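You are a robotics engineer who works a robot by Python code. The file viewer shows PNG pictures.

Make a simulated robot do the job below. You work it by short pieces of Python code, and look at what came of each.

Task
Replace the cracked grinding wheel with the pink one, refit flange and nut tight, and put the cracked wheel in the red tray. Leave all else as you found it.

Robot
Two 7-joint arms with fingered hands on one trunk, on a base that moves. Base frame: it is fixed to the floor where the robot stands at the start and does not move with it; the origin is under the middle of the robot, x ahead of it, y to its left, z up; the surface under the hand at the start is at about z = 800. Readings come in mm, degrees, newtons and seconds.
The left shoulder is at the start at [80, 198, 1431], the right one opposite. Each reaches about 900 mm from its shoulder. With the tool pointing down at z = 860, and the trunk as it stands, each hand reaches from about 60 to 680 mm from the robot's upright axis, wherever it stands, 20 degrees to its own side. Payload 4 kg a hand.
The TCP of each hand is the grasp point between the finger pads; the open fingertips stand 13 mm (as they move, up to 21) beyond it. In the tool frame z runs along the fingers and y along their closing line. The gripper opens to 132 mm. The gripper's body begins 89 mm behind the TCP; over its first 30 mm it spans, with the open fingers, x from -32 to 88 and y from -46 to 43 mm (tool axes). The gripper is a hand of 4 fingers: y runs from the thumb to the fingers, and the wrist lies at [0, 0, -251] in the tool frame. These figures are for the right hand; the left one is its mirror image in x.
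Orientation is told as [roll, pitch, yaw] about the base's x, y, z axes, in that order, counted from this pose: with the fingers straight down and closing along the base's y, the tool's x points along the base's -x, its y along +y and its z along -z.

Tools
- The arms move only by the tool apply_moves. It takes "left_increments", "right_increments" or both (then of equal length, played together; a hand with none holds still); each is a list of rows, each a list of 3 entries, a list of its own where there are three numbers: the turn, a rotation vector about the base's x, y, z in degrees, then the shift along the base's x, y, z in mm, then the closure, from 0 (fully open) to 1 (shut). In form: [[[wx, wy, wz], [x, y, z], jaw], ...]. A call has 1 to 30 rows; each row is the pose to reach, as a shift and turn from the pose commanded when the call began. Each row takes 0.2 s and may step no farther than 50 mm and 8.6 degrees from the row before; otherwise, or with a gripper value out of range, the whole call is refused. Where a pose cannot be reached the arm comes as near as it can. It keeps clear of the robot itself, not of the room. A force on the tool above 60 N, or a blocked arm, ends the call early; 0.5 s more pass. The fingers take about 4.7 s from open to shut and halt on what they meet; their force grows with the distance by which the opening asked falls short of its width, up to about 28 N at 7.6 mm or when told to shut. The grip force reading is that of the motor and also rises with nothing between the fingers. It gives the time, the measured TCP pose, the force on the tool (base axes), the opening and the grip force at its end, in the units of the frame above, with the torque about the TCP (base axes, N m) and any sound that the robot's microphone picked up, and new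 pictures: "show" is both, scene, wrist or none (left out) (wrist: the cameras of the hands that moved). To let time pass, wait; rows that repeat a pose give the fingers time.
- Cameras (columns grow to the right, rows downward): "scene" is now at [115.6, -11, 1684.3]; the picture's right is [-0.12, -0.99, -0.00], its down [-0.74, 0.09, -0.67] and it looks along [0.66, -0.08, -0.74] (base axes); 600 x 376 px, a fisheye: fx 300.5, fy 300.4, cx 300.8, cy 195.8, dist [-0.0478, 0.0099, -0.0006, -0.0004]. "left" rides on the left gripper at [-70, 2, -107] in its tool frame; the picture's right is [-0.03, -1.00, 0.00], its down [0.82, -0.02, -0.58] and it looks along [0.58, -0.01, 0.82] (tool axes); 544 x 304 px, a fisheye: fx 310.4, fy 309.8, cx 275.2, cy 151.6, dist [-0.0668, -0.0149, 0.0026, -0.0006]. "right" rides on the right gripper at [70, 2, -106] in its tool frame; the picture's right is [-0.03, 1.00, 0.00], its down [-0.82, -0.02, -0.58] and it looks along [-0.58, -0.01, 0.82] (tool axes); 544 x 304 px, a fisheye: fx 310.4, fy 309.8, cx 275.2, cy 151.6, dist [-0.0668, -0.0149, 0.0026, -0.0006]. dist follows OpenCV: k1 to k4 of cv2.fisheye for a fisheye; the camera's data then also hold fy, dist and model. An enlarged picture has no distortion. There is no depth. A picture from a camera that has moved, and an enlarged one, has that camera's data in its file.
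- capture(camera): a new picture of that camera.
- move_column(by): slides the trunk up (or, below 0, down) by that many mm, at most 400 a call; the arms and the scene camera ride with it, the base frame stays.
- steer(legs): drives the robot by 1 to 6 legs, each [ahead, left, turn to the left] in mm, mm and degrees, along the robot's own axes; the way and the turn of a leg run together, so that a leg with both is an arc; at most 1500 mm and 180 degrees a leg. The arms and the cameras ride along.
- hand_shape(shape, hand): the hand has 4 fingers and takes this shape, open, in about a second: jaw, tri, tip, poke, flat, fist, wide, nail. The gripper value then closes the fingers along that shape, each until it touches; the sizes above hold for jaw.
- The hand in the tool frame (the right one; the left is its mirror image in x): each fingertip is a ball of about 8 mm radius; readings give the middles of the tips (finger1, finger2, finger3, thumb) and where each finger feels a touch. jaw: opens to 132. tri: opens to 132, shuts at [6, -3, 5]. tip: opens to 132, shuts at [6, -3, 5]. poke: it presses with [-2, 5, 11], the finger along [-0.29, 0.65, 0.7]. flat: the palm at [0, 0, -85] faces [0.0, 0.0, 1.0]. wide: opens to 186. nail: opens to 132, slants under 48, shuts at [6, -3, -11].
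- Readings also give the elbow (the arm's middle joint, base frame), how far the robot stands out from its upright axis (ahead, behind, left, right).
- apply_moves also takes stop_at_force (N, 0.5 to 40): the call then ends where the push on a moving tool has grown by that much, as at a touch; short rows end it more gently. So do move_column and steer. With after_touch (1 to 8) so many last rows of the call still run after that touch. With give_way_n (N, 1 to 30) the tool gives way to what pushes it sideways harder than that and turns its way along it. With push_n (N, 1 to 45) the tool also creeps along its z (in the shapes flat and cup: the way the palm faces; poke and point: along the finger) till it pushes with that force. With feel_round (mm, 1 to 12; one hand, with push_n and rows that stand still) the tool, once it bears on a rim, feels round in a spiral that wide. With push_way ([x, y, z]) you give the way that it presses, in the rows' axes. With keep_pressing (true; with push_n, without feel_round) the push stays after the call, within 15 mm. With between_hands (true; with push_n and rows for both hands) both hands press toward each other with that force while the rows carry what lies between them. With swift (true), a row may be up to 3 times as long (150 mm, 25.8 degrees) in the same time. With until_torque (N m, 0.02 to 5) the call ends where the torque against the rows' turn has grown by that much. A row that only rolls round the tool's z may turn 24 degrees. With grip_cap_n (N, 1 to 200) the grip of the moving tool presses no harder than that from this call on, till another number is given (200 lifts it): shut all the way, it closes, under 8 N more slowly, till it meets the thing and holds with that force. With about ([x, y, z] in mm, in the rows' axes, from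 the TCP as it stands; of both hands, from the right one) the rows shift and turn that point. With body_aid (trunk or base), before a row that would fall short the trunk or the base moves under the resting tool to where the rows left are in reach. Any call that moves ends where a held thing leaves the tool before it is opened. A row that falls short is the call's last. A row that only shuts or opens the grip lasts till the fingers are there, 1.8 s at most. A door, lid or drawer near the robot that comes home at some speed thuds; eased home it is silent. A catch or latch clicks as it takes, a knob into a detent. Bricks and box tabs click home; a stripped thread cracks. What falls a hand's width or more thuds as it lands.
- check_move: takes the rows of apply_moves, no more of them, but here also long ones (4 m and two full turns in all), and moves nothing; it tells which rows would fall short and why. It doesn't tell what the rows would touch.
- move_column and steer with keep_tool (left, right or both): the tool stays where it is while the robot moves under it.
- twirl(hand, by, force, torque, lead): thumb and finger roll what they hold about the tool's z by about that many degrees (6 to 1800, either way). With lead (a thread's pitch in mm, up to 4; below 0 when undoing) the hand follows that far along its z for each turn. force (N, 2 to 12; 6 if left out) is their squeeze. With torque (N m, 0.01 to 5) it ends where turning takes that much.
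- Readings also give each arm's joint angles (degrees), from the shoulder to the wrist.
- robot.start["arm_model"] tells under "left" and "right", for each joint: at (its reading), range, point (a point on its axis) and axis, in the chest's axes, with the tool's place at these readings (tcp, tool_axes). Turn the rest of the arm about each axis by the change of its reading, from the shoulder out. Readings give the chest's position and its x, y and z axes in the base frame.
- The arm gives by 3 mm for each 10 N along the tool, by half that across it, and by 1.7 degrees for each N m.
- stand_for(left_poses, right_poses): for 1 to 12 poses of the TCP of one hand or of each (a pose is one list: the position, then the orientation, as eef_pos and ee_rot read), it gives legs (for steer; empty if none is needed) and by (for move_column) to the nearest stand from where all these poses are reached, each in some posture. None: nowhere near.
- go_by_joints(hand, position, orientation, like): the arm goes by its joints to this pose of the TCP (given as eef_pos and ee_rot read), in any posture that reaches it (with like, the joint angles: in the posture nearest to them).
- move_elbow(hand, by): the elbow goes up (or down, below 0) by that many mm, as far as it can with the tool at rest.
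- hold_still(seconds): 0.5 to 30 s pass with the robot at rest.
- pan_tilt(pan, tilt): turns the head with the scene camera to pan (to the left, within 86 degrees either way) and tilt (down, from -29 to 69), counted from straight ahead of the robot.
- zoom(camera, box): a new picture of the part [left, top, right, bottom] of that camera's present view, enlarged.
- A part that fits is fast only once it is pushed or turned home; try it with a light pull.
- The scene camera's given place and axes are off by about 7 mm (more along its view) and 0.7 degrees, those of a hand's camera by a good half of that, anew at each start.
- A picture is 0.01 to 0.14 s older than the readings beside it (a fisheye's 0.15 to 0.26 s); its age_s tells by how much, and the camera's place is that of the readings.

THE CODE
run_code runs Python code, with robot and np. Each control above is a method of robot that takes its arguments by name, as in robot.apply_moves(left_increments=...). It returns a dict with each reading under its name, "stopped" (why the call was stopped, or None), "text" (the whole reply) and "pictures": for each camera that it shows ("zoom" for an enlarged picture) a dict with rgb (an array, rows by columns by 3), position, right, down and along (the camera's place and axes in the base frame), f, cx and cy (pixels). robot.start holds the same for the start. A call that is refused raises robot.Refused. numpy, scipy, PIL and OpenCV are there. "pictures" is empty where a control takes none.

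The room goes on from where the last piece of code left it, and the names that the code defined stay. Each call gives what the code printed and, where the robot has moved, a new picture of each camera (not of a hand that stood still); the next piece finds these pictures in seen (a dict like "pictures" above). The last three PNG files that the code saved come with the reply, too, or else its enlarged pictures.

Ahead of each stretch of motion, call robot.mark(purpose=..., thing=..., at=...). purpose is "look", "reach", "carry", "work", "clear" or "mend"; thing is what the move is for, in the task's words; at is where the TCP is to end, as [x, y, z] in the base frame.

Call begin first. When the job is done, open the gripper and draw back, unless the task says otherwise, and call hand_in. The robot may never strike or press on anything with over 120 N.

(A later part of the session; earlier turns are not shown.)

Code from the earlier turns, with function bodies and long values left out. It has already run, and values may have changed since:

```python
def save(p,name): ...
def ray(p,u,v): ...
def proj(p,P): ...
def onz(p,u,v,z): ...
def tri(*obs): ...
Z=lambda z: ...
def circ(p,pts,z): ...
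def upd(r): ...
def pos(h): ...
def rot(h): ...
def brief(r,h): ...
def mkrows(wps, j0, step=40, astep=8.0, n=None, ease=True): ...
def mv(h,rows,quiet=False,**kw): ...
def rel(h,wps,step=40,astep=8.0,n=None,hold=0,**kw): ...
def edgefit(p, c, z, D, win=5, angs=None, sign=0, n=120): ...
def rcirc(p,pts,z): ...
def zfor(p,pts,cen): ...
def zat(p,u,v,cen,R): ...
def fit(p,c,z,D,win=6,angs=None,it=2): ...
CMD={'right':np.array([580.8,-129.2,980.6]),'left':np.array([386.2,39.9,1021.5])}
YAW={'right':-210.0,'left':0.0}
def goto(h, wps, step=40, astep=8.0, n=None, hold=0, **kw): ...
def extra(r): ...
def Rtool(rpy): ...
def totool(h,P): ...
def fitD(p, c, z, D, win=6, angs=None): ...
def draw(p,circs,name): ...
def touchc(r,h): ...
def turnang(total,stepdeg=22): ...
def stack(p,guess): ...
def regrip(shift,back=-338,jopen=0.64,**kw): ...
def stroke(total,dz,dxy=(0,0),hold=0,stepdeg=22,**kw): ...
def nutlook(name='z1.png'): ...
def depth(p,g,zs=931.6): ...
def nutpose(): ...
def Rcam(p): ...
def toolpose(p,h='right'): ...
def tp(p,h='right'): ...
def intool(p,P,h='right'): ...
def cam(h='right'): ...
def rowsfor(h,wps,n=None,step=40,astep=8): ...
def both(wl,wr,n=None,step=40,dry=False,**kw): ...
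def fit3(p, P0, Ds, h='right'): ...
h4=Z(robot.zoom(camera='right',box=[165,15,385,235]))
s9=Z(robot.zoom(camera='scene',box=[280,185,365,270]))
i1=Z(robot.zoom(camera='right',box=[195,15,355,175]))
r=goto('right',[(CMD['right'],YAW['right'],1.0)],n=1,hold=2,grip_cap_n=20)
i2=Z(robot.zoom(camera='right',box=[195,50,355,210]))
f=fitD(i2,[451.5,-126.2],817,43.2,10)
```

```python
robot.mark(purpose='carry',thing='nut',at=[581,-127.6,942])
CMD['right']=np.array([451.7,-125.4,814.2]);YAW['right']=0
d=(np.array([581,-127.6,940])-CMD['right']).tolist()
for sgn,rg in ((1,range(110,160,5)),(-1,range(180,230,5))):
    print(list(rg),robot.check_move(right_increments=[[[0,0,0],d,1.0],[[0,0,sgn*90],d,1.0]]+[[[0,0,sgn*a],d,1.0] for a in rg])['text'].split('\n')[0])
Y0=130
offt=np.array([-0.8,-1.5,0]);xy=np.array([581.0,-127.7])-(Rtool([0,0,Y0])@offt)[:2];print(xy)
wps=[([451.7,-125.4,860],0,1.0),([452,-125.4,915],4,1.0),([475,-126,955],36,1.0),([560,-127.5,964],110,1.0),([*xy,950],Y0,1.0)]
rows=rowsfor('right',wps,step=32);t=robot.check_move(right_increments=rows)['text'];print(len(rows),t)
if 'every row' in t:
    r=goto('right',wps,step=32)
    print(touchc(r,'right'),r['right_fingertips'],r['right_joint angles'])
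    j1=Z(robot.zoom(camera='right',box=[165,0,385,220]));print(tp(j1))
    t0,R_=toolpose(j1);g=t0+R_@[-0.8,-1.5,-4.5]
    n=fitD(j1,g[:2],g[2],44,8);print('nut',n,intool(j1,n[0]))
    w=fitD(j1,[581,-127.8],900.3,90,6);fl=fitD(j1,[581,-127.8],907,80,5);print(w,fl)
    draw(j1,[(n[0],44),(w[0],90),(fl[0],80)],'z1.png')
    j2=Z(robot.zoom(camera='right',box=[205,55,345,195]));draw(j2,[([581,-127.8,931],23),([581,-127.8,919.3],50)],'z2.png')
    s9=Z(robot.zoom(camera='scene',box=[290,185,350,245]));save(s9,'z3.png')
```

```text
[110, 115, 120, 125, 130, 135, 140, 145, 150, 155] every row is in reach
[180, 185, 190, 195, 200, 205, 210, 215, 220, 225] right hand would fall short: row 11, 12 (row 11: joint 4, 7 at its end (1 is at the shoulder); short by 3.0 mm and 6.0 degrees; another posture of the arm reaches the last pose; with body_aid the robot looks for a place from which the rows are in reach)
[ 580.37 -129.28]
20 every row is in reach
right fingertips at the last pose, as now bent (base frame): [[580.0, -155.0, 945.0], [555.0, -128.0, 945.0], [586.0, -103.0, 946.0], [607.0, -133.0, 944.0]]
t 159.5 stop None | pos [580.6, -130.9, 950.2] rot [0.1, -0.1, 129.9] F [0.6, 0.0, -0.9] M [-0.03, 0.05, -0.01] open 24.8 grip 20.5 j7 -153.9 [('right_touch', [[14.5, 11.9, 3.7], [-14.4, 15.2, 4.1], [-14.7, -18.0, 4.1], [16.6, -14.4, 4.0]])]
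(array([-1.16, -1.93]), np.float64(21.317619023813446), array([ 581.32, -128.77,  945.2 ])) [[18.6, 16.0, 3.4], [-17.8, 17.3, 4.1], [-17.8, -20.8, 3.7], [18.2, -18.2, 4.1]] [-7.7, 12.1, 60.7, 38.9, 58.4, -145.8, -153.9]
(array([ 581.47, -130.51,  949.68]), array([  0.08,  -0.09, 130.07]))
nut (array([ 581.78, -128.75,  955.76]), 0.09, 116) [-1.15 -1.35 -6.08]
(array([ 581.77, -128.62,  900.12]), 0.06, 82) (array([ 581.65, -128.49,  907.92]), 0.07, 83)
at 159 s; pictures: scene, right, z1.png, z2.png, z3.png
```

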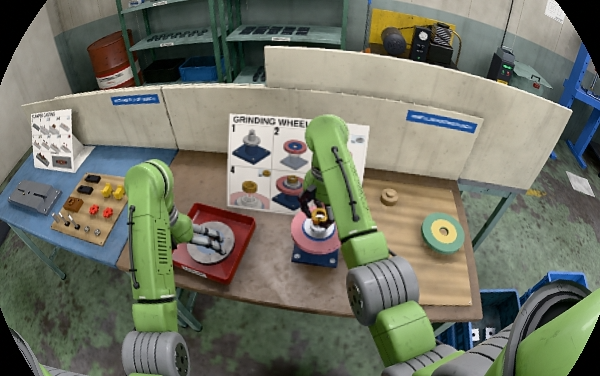

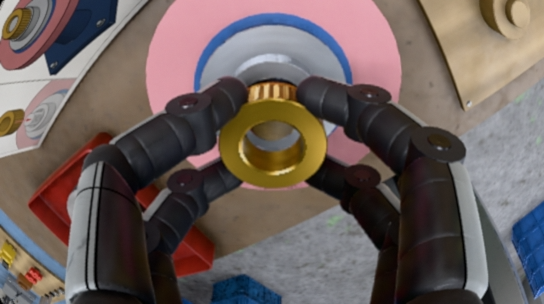

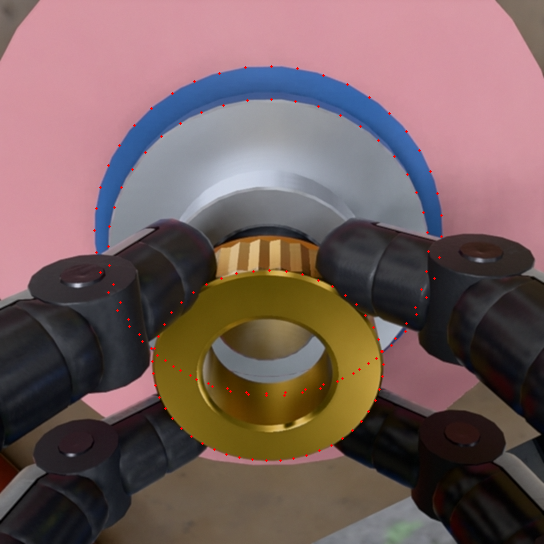

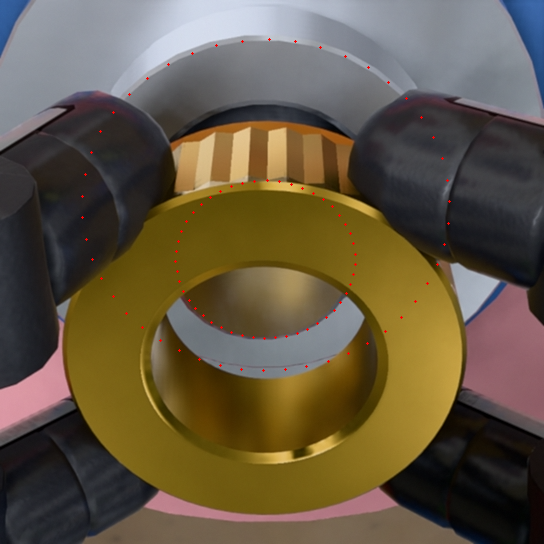

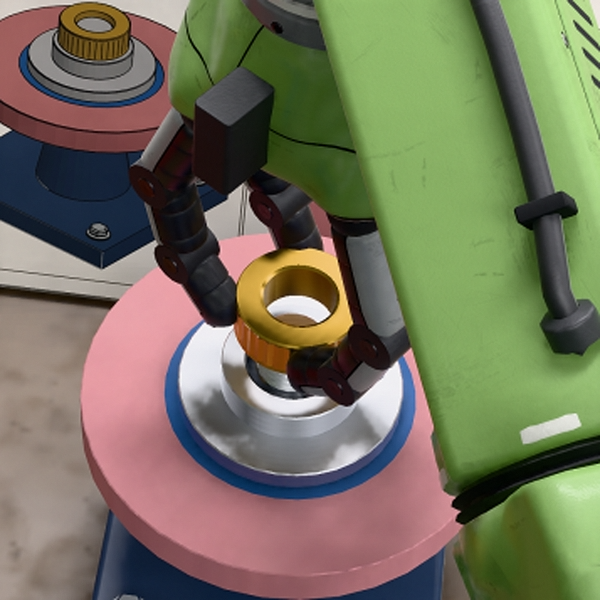

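```python
CMD['right']=np.array([581.2,-130.6,950.0]);YAW['right']=130
r=goto('right',[([580.8,-130.2,946],130,1.0),([580.8,-130.2,930],130,1.0)],step=2,stop_at_force=5)
def nutpose2(name='z1.png',off=(-1.1,-1.4,-6)):
    p=Z(robot.zoom(camera='right',box=[165,0,385,220]))
    t0,R_=toolpose(p);g=t0+R_@np.array(off)
    n=fitD(p,g[:2],g[2],44,8);w=fitD(p,[581.5,-128.3],900.1,90,6)
    print('tool',tp(p),'nut',n,intool(p,n[0]),'wheel',w,'nut above wheel',round(n[0][2]-w[0][2],1))
    draw(p,[(n[0],44),(w[0],90)],name);return p,intool(p,n[0])
p,o=nutpose2()
s9=Z(robot.zoom(camera='scene',box=[290,190,350,250]));save(s9,'z3.png')
```

```text
t 162.3 stop stopped in row 11 (right hand): the force on the tool changed by as much as was asked; the commanded pose now lies on the row's line, as far along as the tool got | pos [580.6, -130.5, 936.0] rot [0.1, 0.0, 129.8] F [-0.2, 2.4, 0.5] M [0.0, 0.01, 0.02] open 24.6 grip 20.3 j7 -155.7 [('right_touch', [[15.0, 11.1, 3.7], [-14.7, 15.6, 3.5], [-14.7, -18.8, 4.3], [16.2, -14.5, 4.8]])]
tool (array([ 582.31, -129.89,  936.24]), array([  0.15,  -0.05, 129.88])) nut (array([ 582.5 , -128.2 ,  942.35]), 0.07, 117) [-1.18 -1.22 -6.12] wheel (array([ 582.71, -129.  ,  900.62]), 0.06, 82) nut above wheel 41.7
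at 162 s; pictures: scene, right, z1.png, z3.png
```

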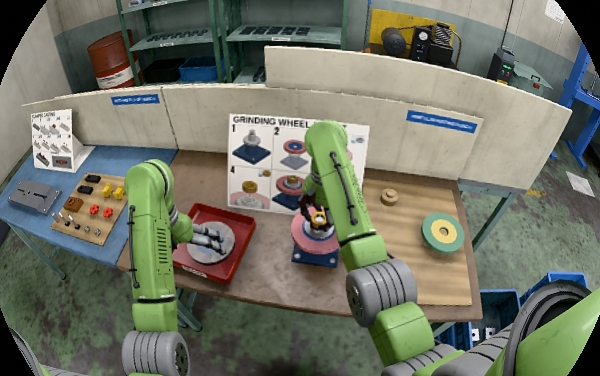

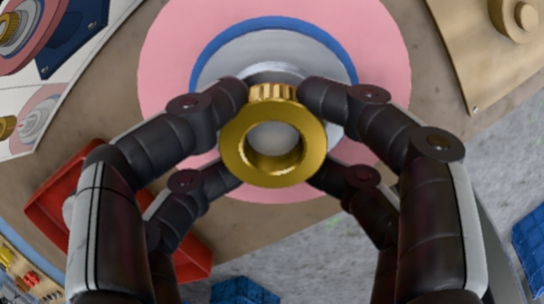

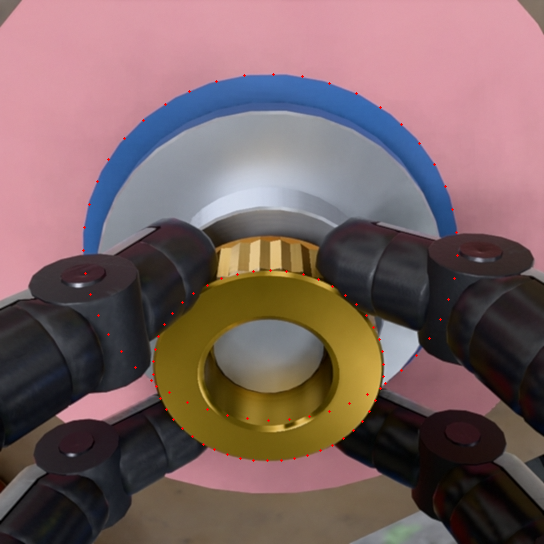

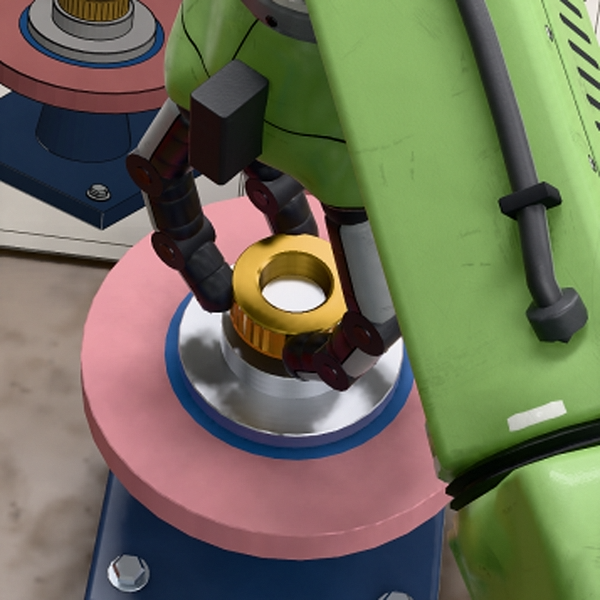

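```python
robot.mark(purpose='work',thing='nut',at=[581,-128,931])
off=Rtool([0,0,130])@np.array([-1.1,-1.6,0]);print(off)
r=stroke(-334,-1.2,about=off.tolist(),push_n=4,until_torque=0.5,stepdeg=18)
p,o=nutpose2()
s9=Z(robot.zoom(camera='scene',box=[290,190,350,250]));save(s9,'z3.png')
```

```text
[0.52 1.87 0.  ]
t 166.8 stop None | pos [581.8, -128.8, 933.0] rot [-0.1, 0.2, 155.9] F [-0.7, 2.3, 3.9] M [-0.03, 0.0, 0.02] open 24.5 grip 20.2 j7 161.7 [('right_touch', [[15.4, 12.2, 3.4], [-14.9, 14.6, 3.6], [-14.5, -18.0, 4.7], [15.4, -14.0, 3.7]])]
(array([-1.21, -1.29]), np.float64(21.16064037886334), array([ 581.24, -127.13,  928.  ]))
tool (array([ 582.75, -129.07,  935.14]), array([ -0.21,   0.28, 155.98])) nut (array([ 582.16, -127.43,  941.3 ]), 0.08, 116) [-1.18 -1.28 -6.16] wheel (array([ 582.47, -128.14,  901.32]), 0.07, 90) nut above wheel 40.0
at 167 s; pictures: scene, right, z1.png, z3.png
```

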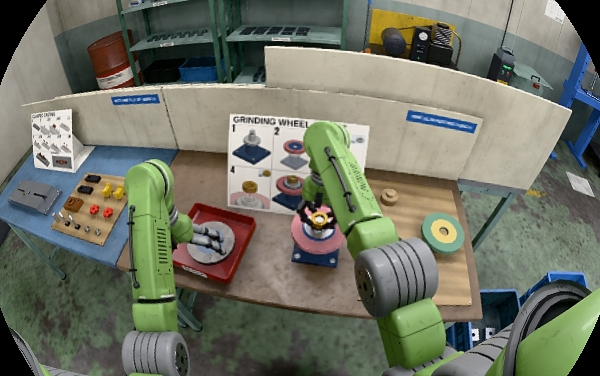

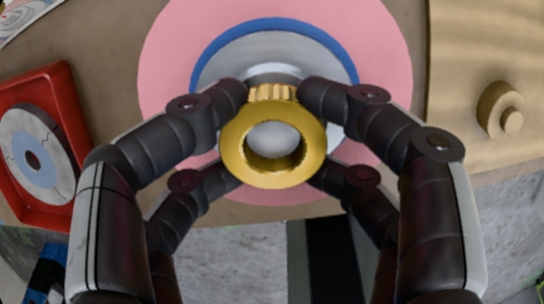

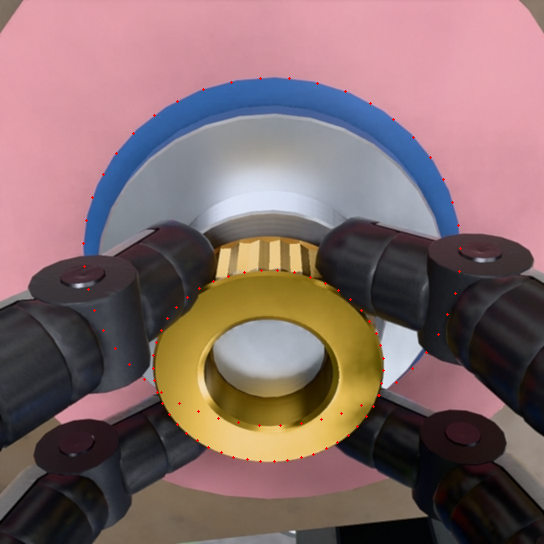

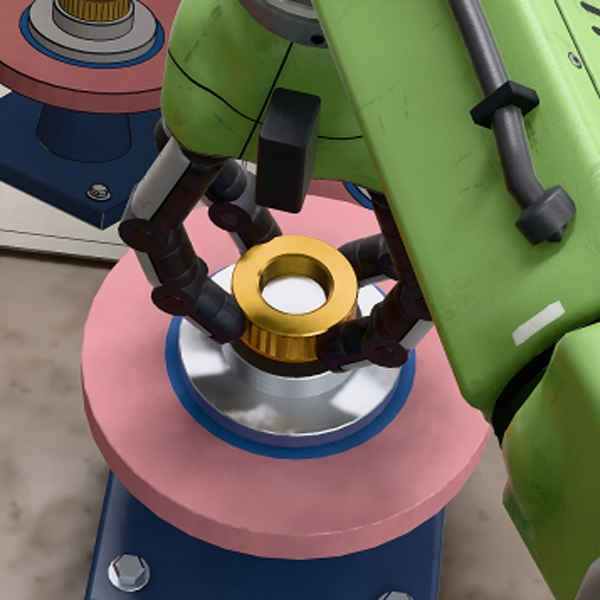

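```python
r=regrip([-0.7,1.7,3.3],back=340,grip_cap_n=200)
p,o=nutpose2(off=(0,0,-3.5))
tc_=touchc(r,'right')[0]
if max(t[2] for t in r['right_touch'])<7:
    off=Rtool(rot('right'))@np.r_[(tc_+o[:2])/2,0];print(off)
    r=stroke(-340,-1.5,about=off.tolist(),until_torque=0.5)
    p,o=nutpose2('z2.png',off=o)
```

```text
t 174.1 stop None | pos [581.5, -127.9, 934.5] rot [0.0, 0.1, 135.7] F [0.1, -1.0, -0.6] M [0.0, 0.0, -0.05] open 25.1 grip 19.3 j7 -152.1 [('right_touch', [[14.8, 14.0, 3.5], [-15.4, 17.2, 3.7], [-15.2, -15.3, 4.0], [15.5, -14.1, 4.2]])]
(array([-1.16,  0.4 ]), np.float64(21.54146957243523), array([ 580.4 , -127.38,  929.5 ])) [[17.8, 17.8, 4.3], [-17.6, 19.7, 3.2], [-18.0, -18.4, 4.0], [19.4, -16.5, 4.4]]
tool (array([ 582.74, -129.04,  933.91]), array([  0.05,   0.22, 135.83])) nut (array([ 582.43, -128.77,  939.86]), 0.07, 118) [-0.39  0.03 -5.96] wheel (array([ 582.66, -129.65,  899.64]), 0.06, 80) nut above wheel 40.2
[-0.71  0.39 -0.  ]
t 178.1 stop None | pos [582.1, -127.9, 932.4] rot [0.0, -0.1, 155.7] F [3.5, 1.6, 0.0] M [-0.04, -0.01, 0.04] open 24.4 grip 27.8 j7 162.5 [('right_touch', [[16.6, 14.4, 3.5], [-14.6, 16.3, 4.1], [-15.6, -15.2, 3.9], [16.1, -13.3, 3.5]])]
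(array([-0.27,  0.42]), np.float64(21.63796233959295), array([ 581.67, -128.16,  927.4 ]))
tool (array([ 582.06, -128.94,  932.66]), array([  0.14,  -0.16, 155.71])) nut (array([ 581.8 , -128.62,  939.16]), 0.07, 114) [-0.38 -0.17 -6.49] wheel (array([ 581.94, -129.36,  900.1 ]), 0.07, 85) nut above wheel 39.1
at 178 s; pictures: scene, z1.png, z2.png
```

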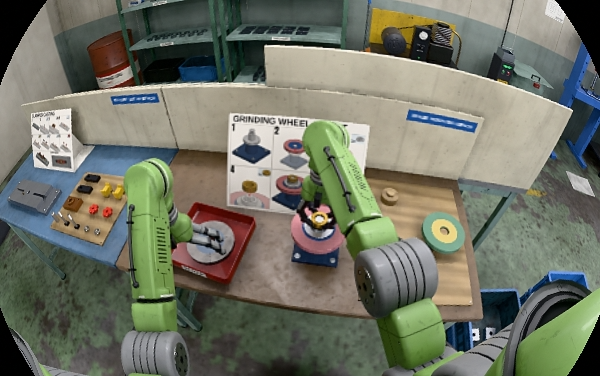

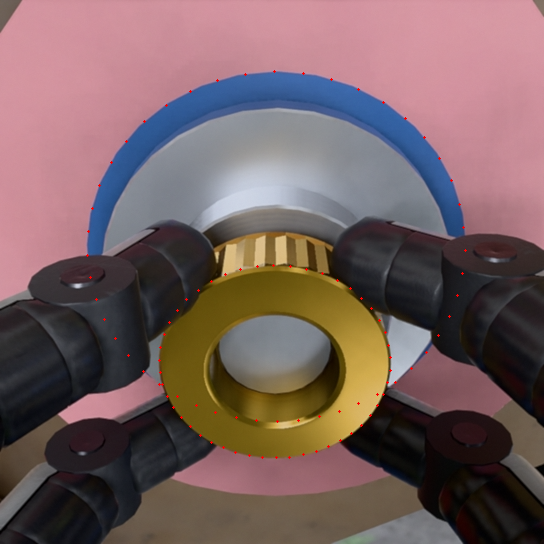

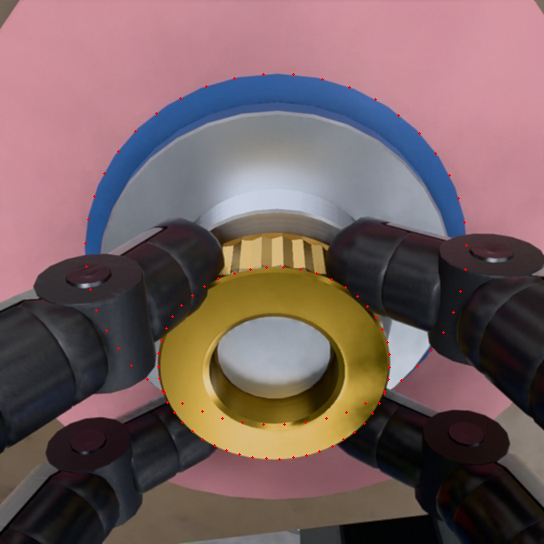

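```python
r=regrip([0.3,0.3,2.0],back=340)
p,o=nutpose2(off=(0,0,-4.5))
tc_=touchc(r,'right')[0]
if max(t[2] for t in r['right_touch'])<7:
    off=Rtool(rot('right'))@np.r_[(tc_+o[:2])/2,0];print(off)
    r=stroke(-340,-1.5,about=off.tolist(),until_torque=0.25)
    p,o=nutpose2('z2.png',off=o)
s9=Z(robot.zoom(camera='scene',box=[295,195,345,245]));save(s9,'z3.png')
```

```text
t 184.7 stop None | pos [580.0, -128.1, 935.3] rot [-0.2, -0.1, 135.8] F [1.4, -0.3, 0.4] M [-0.02, 0.05, -0.01] open 25.8 grip 28.7 j7 -153.1 [('right_touch', [[13.4, 16.2, 4.0], [-15.9, 15.0, 4.4], [-16.3, -15.4, 3.1], [15.5, -13.5, 2.8]])]
(array([-0.96, -0.08]), np.float64(21.46441923986326), array([ 579.37, -127.36,  930.3 ])) [[18.2, 18.0, 3.9], [-18.5, 19.3, 3.8], [-18.1, -19.5, 3.9], [20.3, -15.8, 4.1]]
tool (array([ 580.62, -127.69,  934.4 ]), array([ -0.32,  -0.1 , 135.8 ])) nut (array([ 580.32, -127.35,  938.02]), 0.09, 106) [-0.46 -0.05 -3.62] wheel (array([ 580.52, -128.11,  899.13]), 0.06, 85) nut above wheel 38.9
[-0.47  0.54  0.  ]
t 188.5 stop None | pos [582.2, -127.9, 933.5] rot [0.1, -0.4, 155.7] F [2.1, -0.8, 1.0] M [-0.01, 0.01, 0.07] open 25.7 grip 28.0 j7 162.9 [('right_touch', [[14.3, 16.0, 5.5], [-15.5, 16.3, 4.1], [-17.2, -16.3, 3.2], [16.3, -13.1, 3.5]])]
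(array([-1.36, -0.3 ]), np.float64(22.18679796726301), array([ 581.05, -127.06,  928.51]))
tool (array([ 582.25, -128.56,  933.5 ]), array([ -0.  ,  -0.27, 155.77])) nut (array([ 581.53, -127.86,  937.19]), 0.09, 98) [-0.97 -0.34 -3.69] wheel (array([ 581.78, -128.56,  899.47]), 0.09, 86) nut above wheel 37.7
at 189 s; pictures: scene, z1.png, z2.png, z3.png
```

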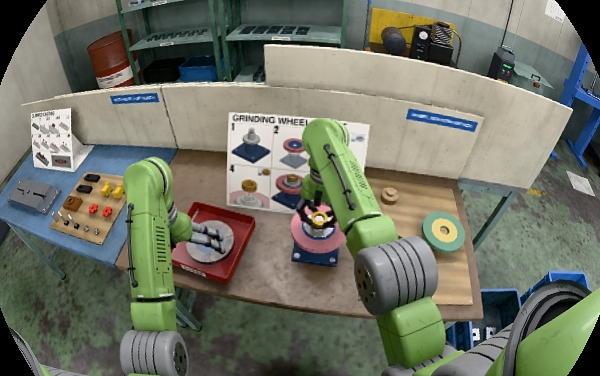

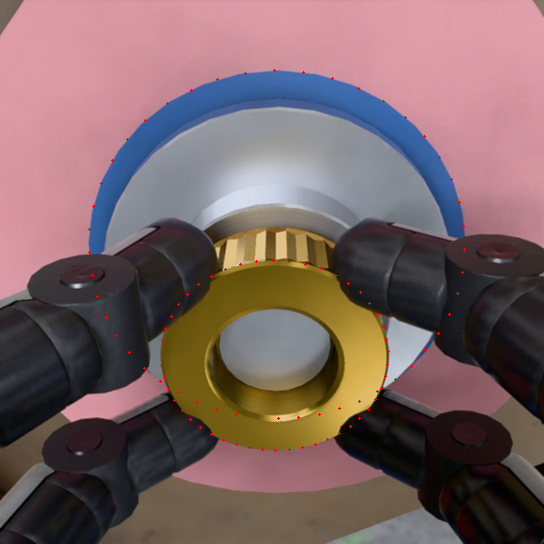

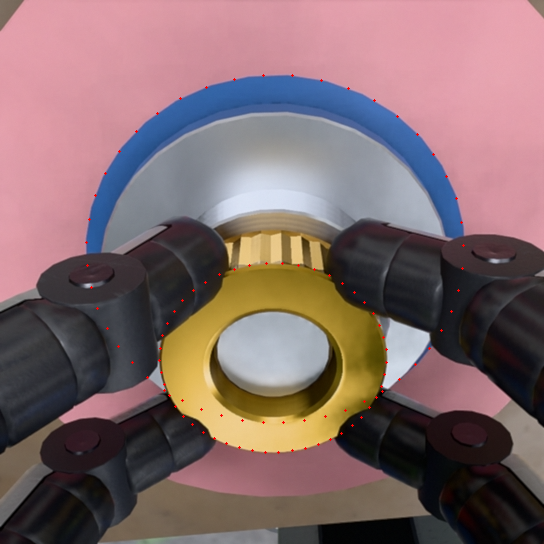

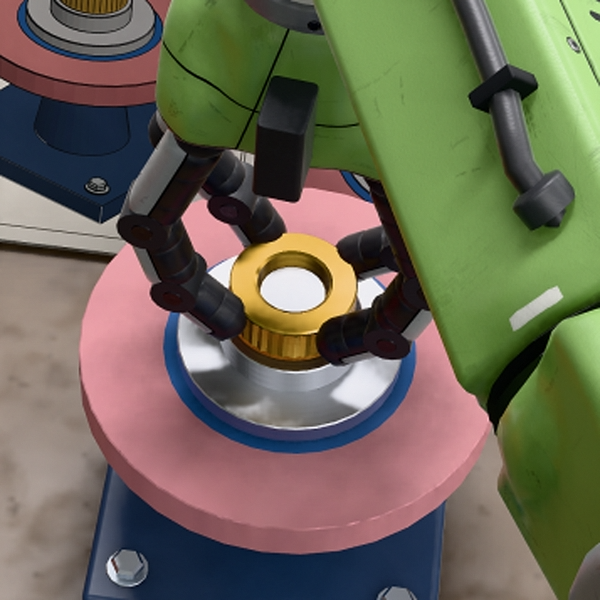

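```python
r=regrip([-0.2,0.3,0.6],back=340)
p,o=nutpose2(off=(0,0,-3.0))
tc_=touchc(r,'right')[0]
if max(t[2] for t in r['right_touch'])<7:
    off=Rtool(rot('right'))@np.r_[(tc_+o[:2])/2,0];print(off)
    r=stroke(-340,-1.4,about=off.tolist(),until_torque=0.25,stepdeg=13)
    p,o=nutpose2('z2.png',off=o)
s9=Z(robot.zoom(camera='scene',box=[295,195,345,245]));save(s9,'z3.png')
```

```text
t 194.8 stop None | pos [581.2, -128.1, 934.0] rot [0.1, -0.2, 135.9] F [0.5, 2.4, -0.2] M [0.01, -0.02, 0.06] open 23.8 grip 27.8 j7 -152.3 [('right_touch', [[15.0, 15.0, 4.9], [-14.6, 15.1, 4.6], [-14.8, -14.6, 6.0], [17.9, -12.9, 4.3]])]
(array([ 0.53, -0.21]), np.float64(21.265204934047173), array([ 581.71, -128.32,  929.  ])) [[18.2, 18.0, 3.9], [-18.5, 19.3, 3.8], [-18.5, -18.1, 4.3], [19.9, -15.8, 3.9]]
tool (array([ 582.66, -127.28,  934.29]), array([  0.15,  -0.1 , 135.97])) nut (array([ 582.26, -127.31,  937.62]), 0.1, 99) [-0.27  0.31 -3.33] wheel (array([ 582.57, -128.15,  900.13]), 0.1, 85) nut above wheel 37.5
[ 0.06 -0.13 -0.  ]
t 200.9 stop None | pos [580.5, -127.0, 932.7] rot [-0.1, -0.2, 155.6] F [1.5, -0.3, 0.9] M [-0.01, -0.03, 0.06] open 23.7 grip 27.9 j7 163.2 [('right_touch', [[15.1, 15.4, 5.2], [-14.8, 15.0, 4.1], [-14.5, -14.6, 5.0], [16.3, -12.5, 3.6]])]
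(array([0.14, 0.55]), np.float64(20.926280993146488), array([ 580.38, -127.54,  927.7 ]))
tool (array([ 582.54, -126.97,  933.49]), array([ -0.09,  -0.18, 155.83])) nut (array([ 582.54, -127.24,  937.16]), 0.09, 96) [ 0.1   0.24 -3.67] wheel (array([ 582.65, -127.9 ,  900.93]), 0.07, 84) nut above wheel 36.2
at 201 s; pictures: scene, z1.png, z2.png, z3.png
```

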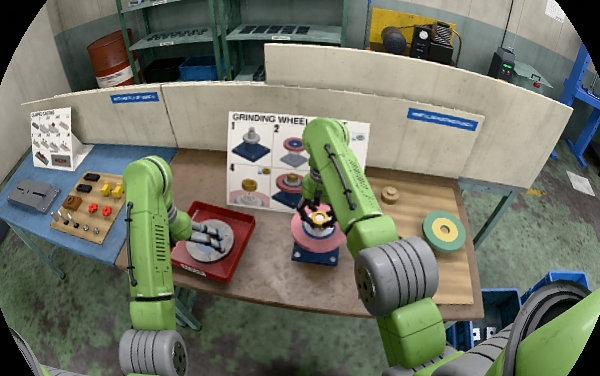

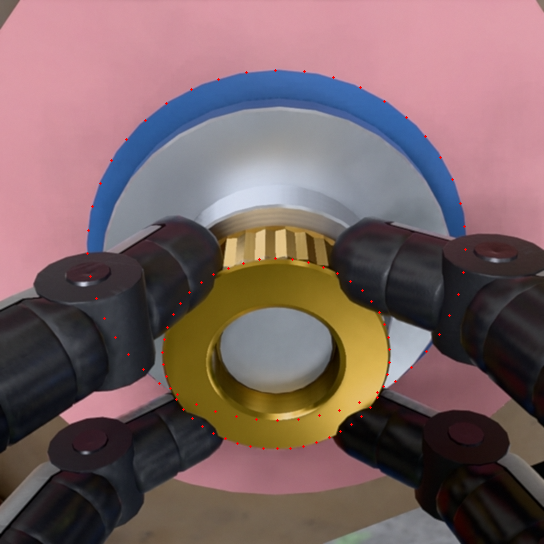

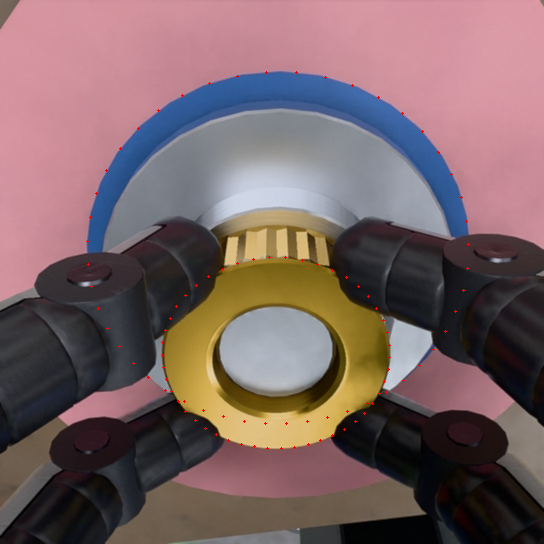

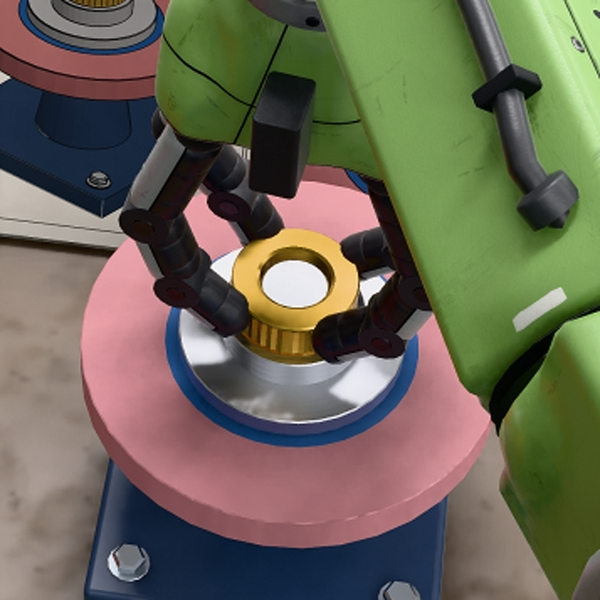

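```python
r=regrip([0.1,-0.2,0.0],back=204)
p,o=nutpose2(off=(0,0,-3.5))
tc_=touchc(r,'right')[0]
if max(t[2] for t in r['right_touch'])<7.5:
    off=Rtool(rot('right'))@np.r_[(tc_+o[:2])/2,0];print(off)
    r=stroke(-200,-0.4,about=off.tolist(),until_torque=0.35,stepdeg=7)
    extra(r)
    p,o=nutpose2('z2.png',off=o)
s9=Z(robot.zoom(camera='scene',box=[295,195,345,245]));save(s9,'z3.png')
```

```text
t 206.4 stop None | pos [581.6, -126.8, 932.9] rot [0.0, 0.1, -0.1] F [0.8, 0.1, -1.0] M [-0.02, 0.03, 0.04] open 26.2 grip 28.3 j7 -28.2 [('right_touch', [[15.1, 17.1, 4.0], [-15.5, 12.9, 3.4], [-14.8, -15.1, 4.5], [16.3, -15.6, 3.9]])]
(array([ 1.43, -0.16]), np.float64(21.726161529739972), array([ 580.16, -126.96,  927.9 ])) [[17.8, 20.3, 3.6], [-18.2, 17.0, 3.8], [-18.5, -18.1, 4.3], [19.0, -20.4, 3.4]]
tool (array([ 582.31, -126.17,  933.42]), array([-0.06,  0.13, -0.15])) nut (array([ 582.67, -126.89,  934.62]), 0.1, 115) [-0.36 -0.72 -1.21] wheel (array([ 580.69, -127.5 ,  900.15]), 0.1, 80) nut above wheel 34.5
[-0.54 -0.44  0.  ]
t 209.9 stop stopped in row 14 (right hand): the torque grew by the amount asked; the commanded pose is now the measured one | pos [581.3, -128.9, 931.8] rot [-0.3, -0.2, -87.2] F [2.7, -0.3, -0.1] M [-0.04, 0.02, 0.29] open 25.8 grip 27.9 j7 51.2 [('right_touch', [[15.2, 16.5, 3.8], [-15.9, 14.5, 3.7], [-15.6, -15.0, 6.2], [16.7, -14.9, 3.8]])]
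(array([ 0.57, -0.  ]), np.float64(22.002694035254738), array([ 581.24, -128.35,  926.8 ]))
left_fingertips: [[-17.4, 90.8, -5.6], [17.4, 91.5, -4.8], [17.8, -91.5, -5.9], [-19.2, -91.2, -6.1]]
right_fingertips: [[17.8, 20.3, 3.6], [-18.2, 17.0, 3.8], [-17.6, -16.8, 3.7], [19.5, -19.1, 4.9]]
right_touch: [[15.2, 16.5, 3.8], [-15.9, 14.5, 3.7], [-15.6, -15.0, 6.2], [16.7, -14.9, 3.8]]
right_joint angles: [-7.9, 9.6, 77.6, 15.3, 45.9, -128.6, 51.2]
right joints allow a turn about the tool's z of: [120.0, -250.0]
stopped in row 14 (right hand): the torque grew by the amount asked; the commanded pose is now the measured one
tool (array([ 581.79, -127.53,  931.91]), array([ -0.29,  -0.19, -87.2 ])) nut (array([ 581.58, -127.86,  933.63]), 0.12, 107) [-0.33 -0.24 -1.72] wheel (array([ 581.62, -126.46,  899.84]), 0.07, 85) nut above wheel 33.8
at 210 s; pictures: scene, right, z1.png, z2.png, z3.png
```

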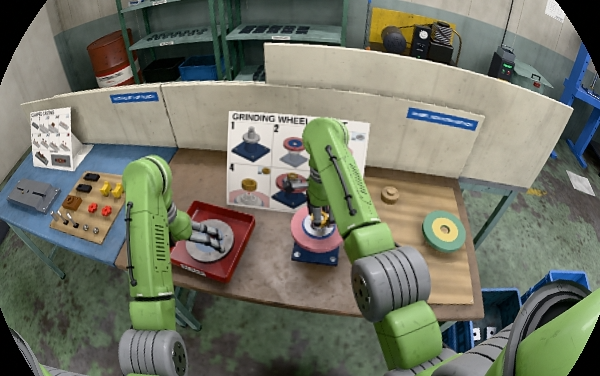

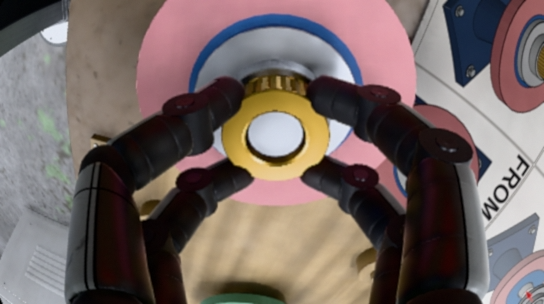

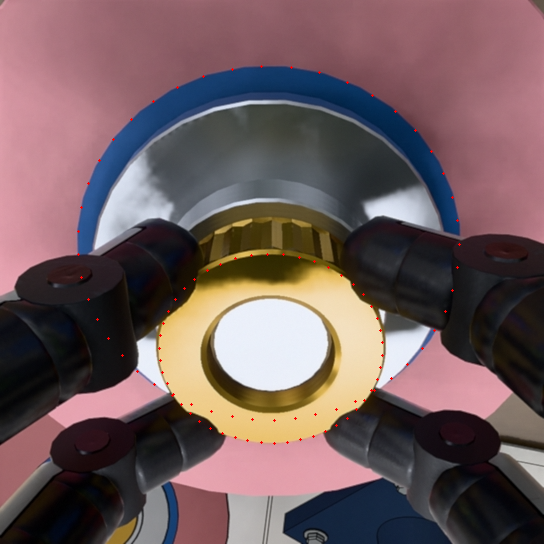

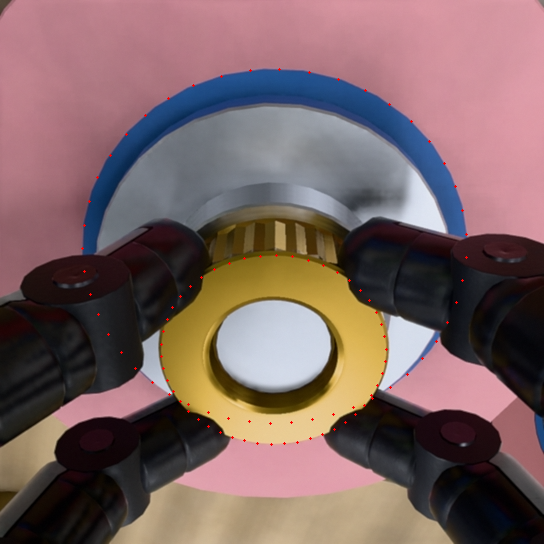

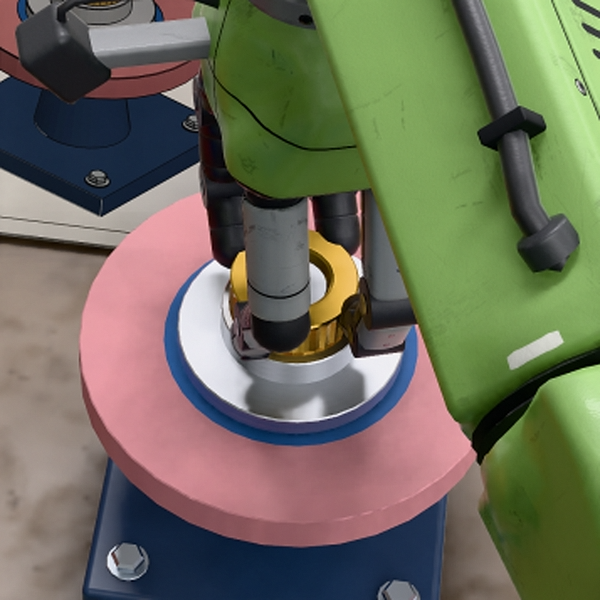

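```python
rows=[[[0,0,-1.5*(i+1)],[0,0,0],1.0] for i in range(18)]
r=mv('right',rows,until_torque=0.7);extra(r)
p,o=nutpose2('z2.png',off=o)
```

```text
t 213.9 stop stopped in row 9 (right hand): the torque grew by the amount asked; the commanded pose is now the measured one | pos [580.0, -130.2, 933.3] rot [-0.4, -0.6, -97.1] F [-0.9, -3.5, 0.3] M [0.03, 0.03, 0.45] open 26.9 grip 27.6 j7 61.4 [('right_touch', [[16.6, 16.2, 4.1], [-14.6, 10.9, 7.3], [-13.8, -12.2, 7.4], [16.7, -17.2, 3.9]])]
left_fingertips: [[-17.4, 90.8, -5.6], [17.4, 91.5, -4.8], [17.8, -91.5, -5.9], [-19.2, -91.2, -6.1]]
right_fingertips: [[18.3, 21.1, 4.2], [-18.2, 13.4, 3.2], [-18.7, -14.3, 4.0], [18.8, -20.9, 4.1]]
right_touch: [[16.6, 16.2, 4.1], [-14.6, 10.9, 7.3], [-13.8, -12.2, 7.4], [16.7, -17.2, 3.9]]
right_joint angles: [-7.7, 9.9, 77.7, 15.0, 46.1, -129.2, 61.4]
right joints allow a turn about the tool's z of: [110.0, -260.0]
stopped in row 9 (right hand): the torque grew by the amount asked; the commanded pose is now the measured one
tool (array([ 582.18, -131.28,  931.55]), array([ -0.39,  -0.54, -97.12])) nut (array([ 582.53, -127.23,  935.6 ]), 0.08, 103) [ 4.02 -0.19 -4.09] wheel (array([ 582.6 , -127.79,  899.63]), 0.07, 94) nut above wheel 36.0
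at 214 s; pictures: scene, right, z2.png
```

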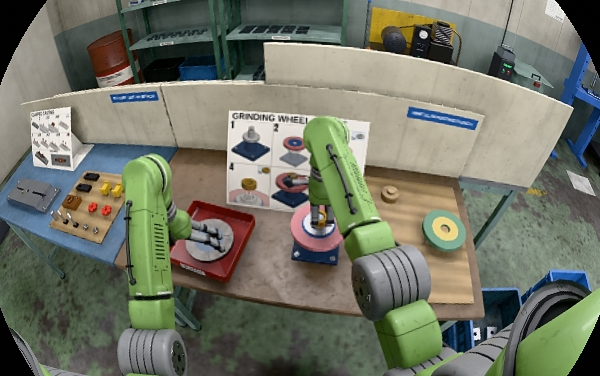

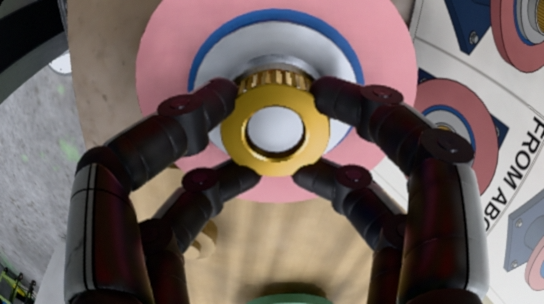

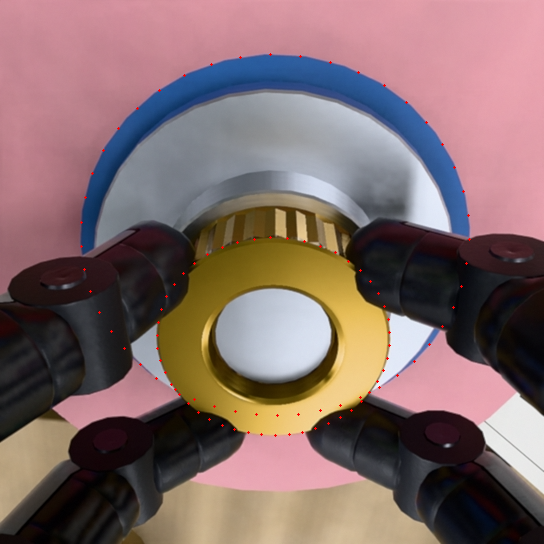

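```python
robot.mark(purpose='clear',thing='nut',at=[450,-290,985])
CMD['right']=np.array([581.2,-130.8,932.2]);YAW['right']=-97.1
r=goto('right',[(CMD['right'],-97.1,0.5)],n=1)
print(r.get('right_touch'))
assert r['right_opening']>45
r=goto('right',[([581.2,-130.8,972],-97.1,0.4),([555,-165,988],-90,0.3),([450,-290,985],-60,0.0)],step=28)
k1=Z(robot.zoom(camera='scene',box=[280,195,360,275]));save(k1,'z1.png')
k2=Z(robot.zoom(camera='scene',box=[150,180,275,305]));save(k2,'z2.png')
k3=Z(robot.zoom(camera='scene',box=[340,160,490,310]));save(k3,'z3.png')
```

```text
t 215.3 stop None | pos [580.3, -129.2, 931.4] rot [-0.4, -0.5, -97.8] F [-0.2, 0.2, 0.5] M [0.01, -0.01, 0.06] open 66.1 grip 0.1 j7 62.0 [('left_mean force', [-0.1, 0.14, -0.04]), ('right_mean force', [-0.55, -1.92, 0.11])]
None
t 217.6 stop None | pos [476.7, -261.1, 985.1] rot [-0.3, -0.5, -67.9] F [-0.3, -1.1, 0.7] M [-0.03, -0.03, 0.02] open 124.0 grip 0.1 j7 43.8 []
at 218 s; pictures: scene, right, z1.png, z2.png, z3.png
```

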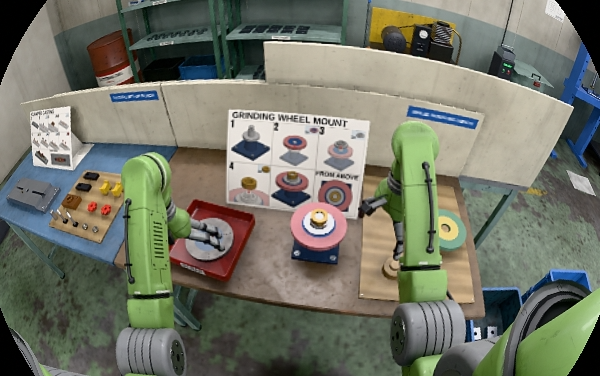

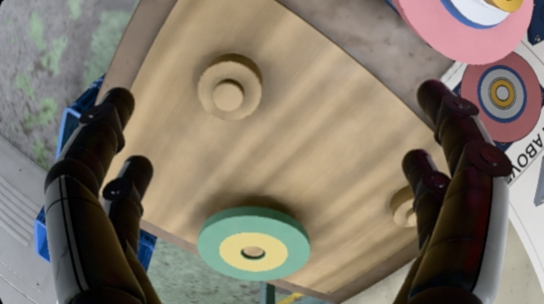

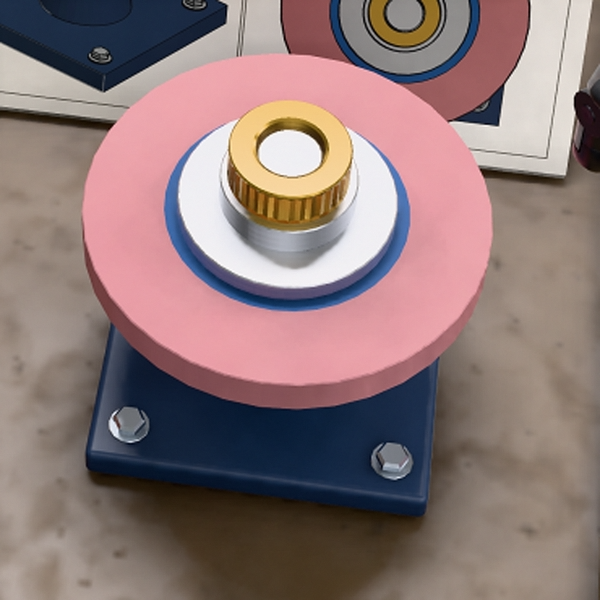

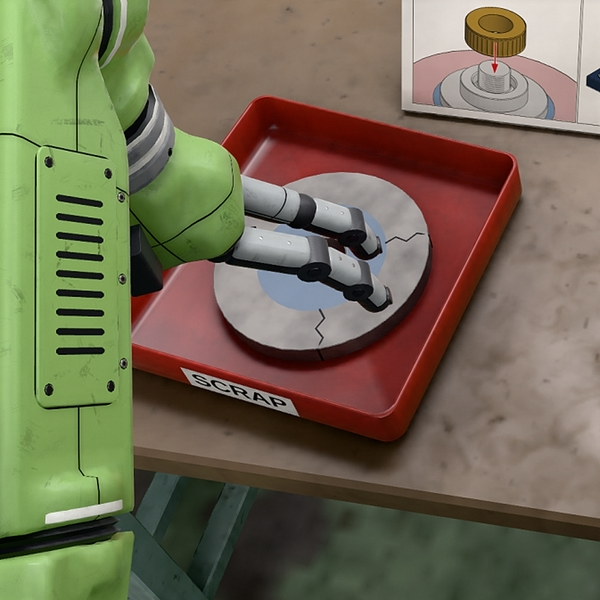

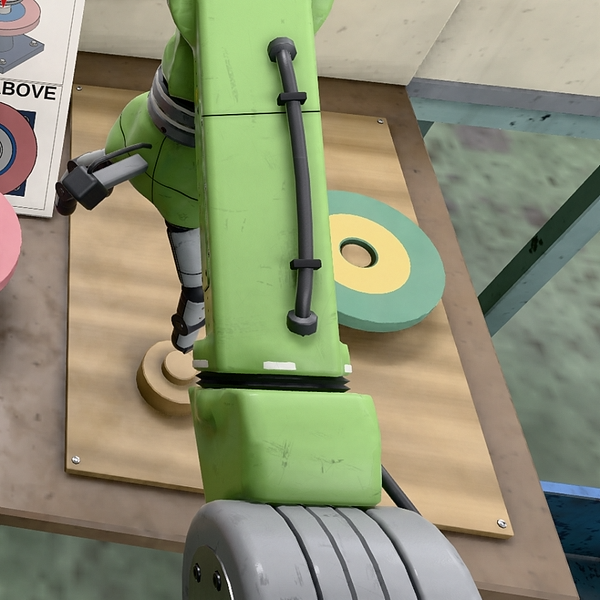

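```python
print(r['text']);print(tp(cam()))
```

```text
time_s: 217.6
left_eef_pos: [492.1, 209.1, 947.2]
left_ee_rot: [-0.1, 0.3, 11.9]
left_ft_force: [0.3, -0.1, 0.2]
left_moment: [-0.02, -0.01, -0.04]
left_opening: 165.6
left_grasp_force: 0.0
left_shape: wide
left_fingertips: [[-17.4, 90.8, -5.6], [17.4, 91.5, -4.8], [17.8, -91.5, -5.9], [-19.2, -91.2, -6.1]]
left_joint angles: [1.8, -15.4, 81.5, 51.6, 106.8, 163.0, -153.1]
left_elbow: [203.8, 200.8, 1087.0]
right_eef_pos: [476.7, -261.1, 985.1]
right_ee_rot: [-0.3, -0.5, -67.9]
right_ft_force: [-0.3, -1.1, 0.7]
right_moment: [-0.03, -0.03, 0.02]
right_opening: 124.0
right_grasp_force: 0.1
right_shape: jaw
right_fingertips: [[18.2, 71.3, 6.2], [-18.0, 72.1, 5.2], [-18.1, -72.2, 4.6], [17.6, -71.6, 5.8]]
right_joint angles: [8.8, -20.0, 96.4, 42.0, 74.4, -164.8, 43.8]
right_elbow: [193.6, -216.4, 1128.0]
right hand out of reach, approached as far as the arm can: row 9 (row 9: joint 3, 6 at its end (1 is at the shoulder); short by 26.0 mm and 5.0 degrees)
right joints allow a turn about the tool's z of: [130.0, -210.0]
trunk travel left (down, up): [-699.0, 141.0]
robot x, y, heading: [1.9, 0.8, 0.1]
stands out: [587.0, 275.0, 313.0, 318.0]
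chest position: [2.8, -1.0, 1286.7]
chest axes: [[1.0, 0.0, -0.0023], [0.0, 1.0, 0.0001], [0.0023, -0.0001, 1.0]]
head pan, tilt: [-7.0, 47.9]
(array([ 478.14, -261.81,  985.02]), array([ -0.33,  -0.52, -67.88]))
at 218 s; pictures: none, as the robot has not moved
```

Request:
hand_in()

```text
Handed in.
```

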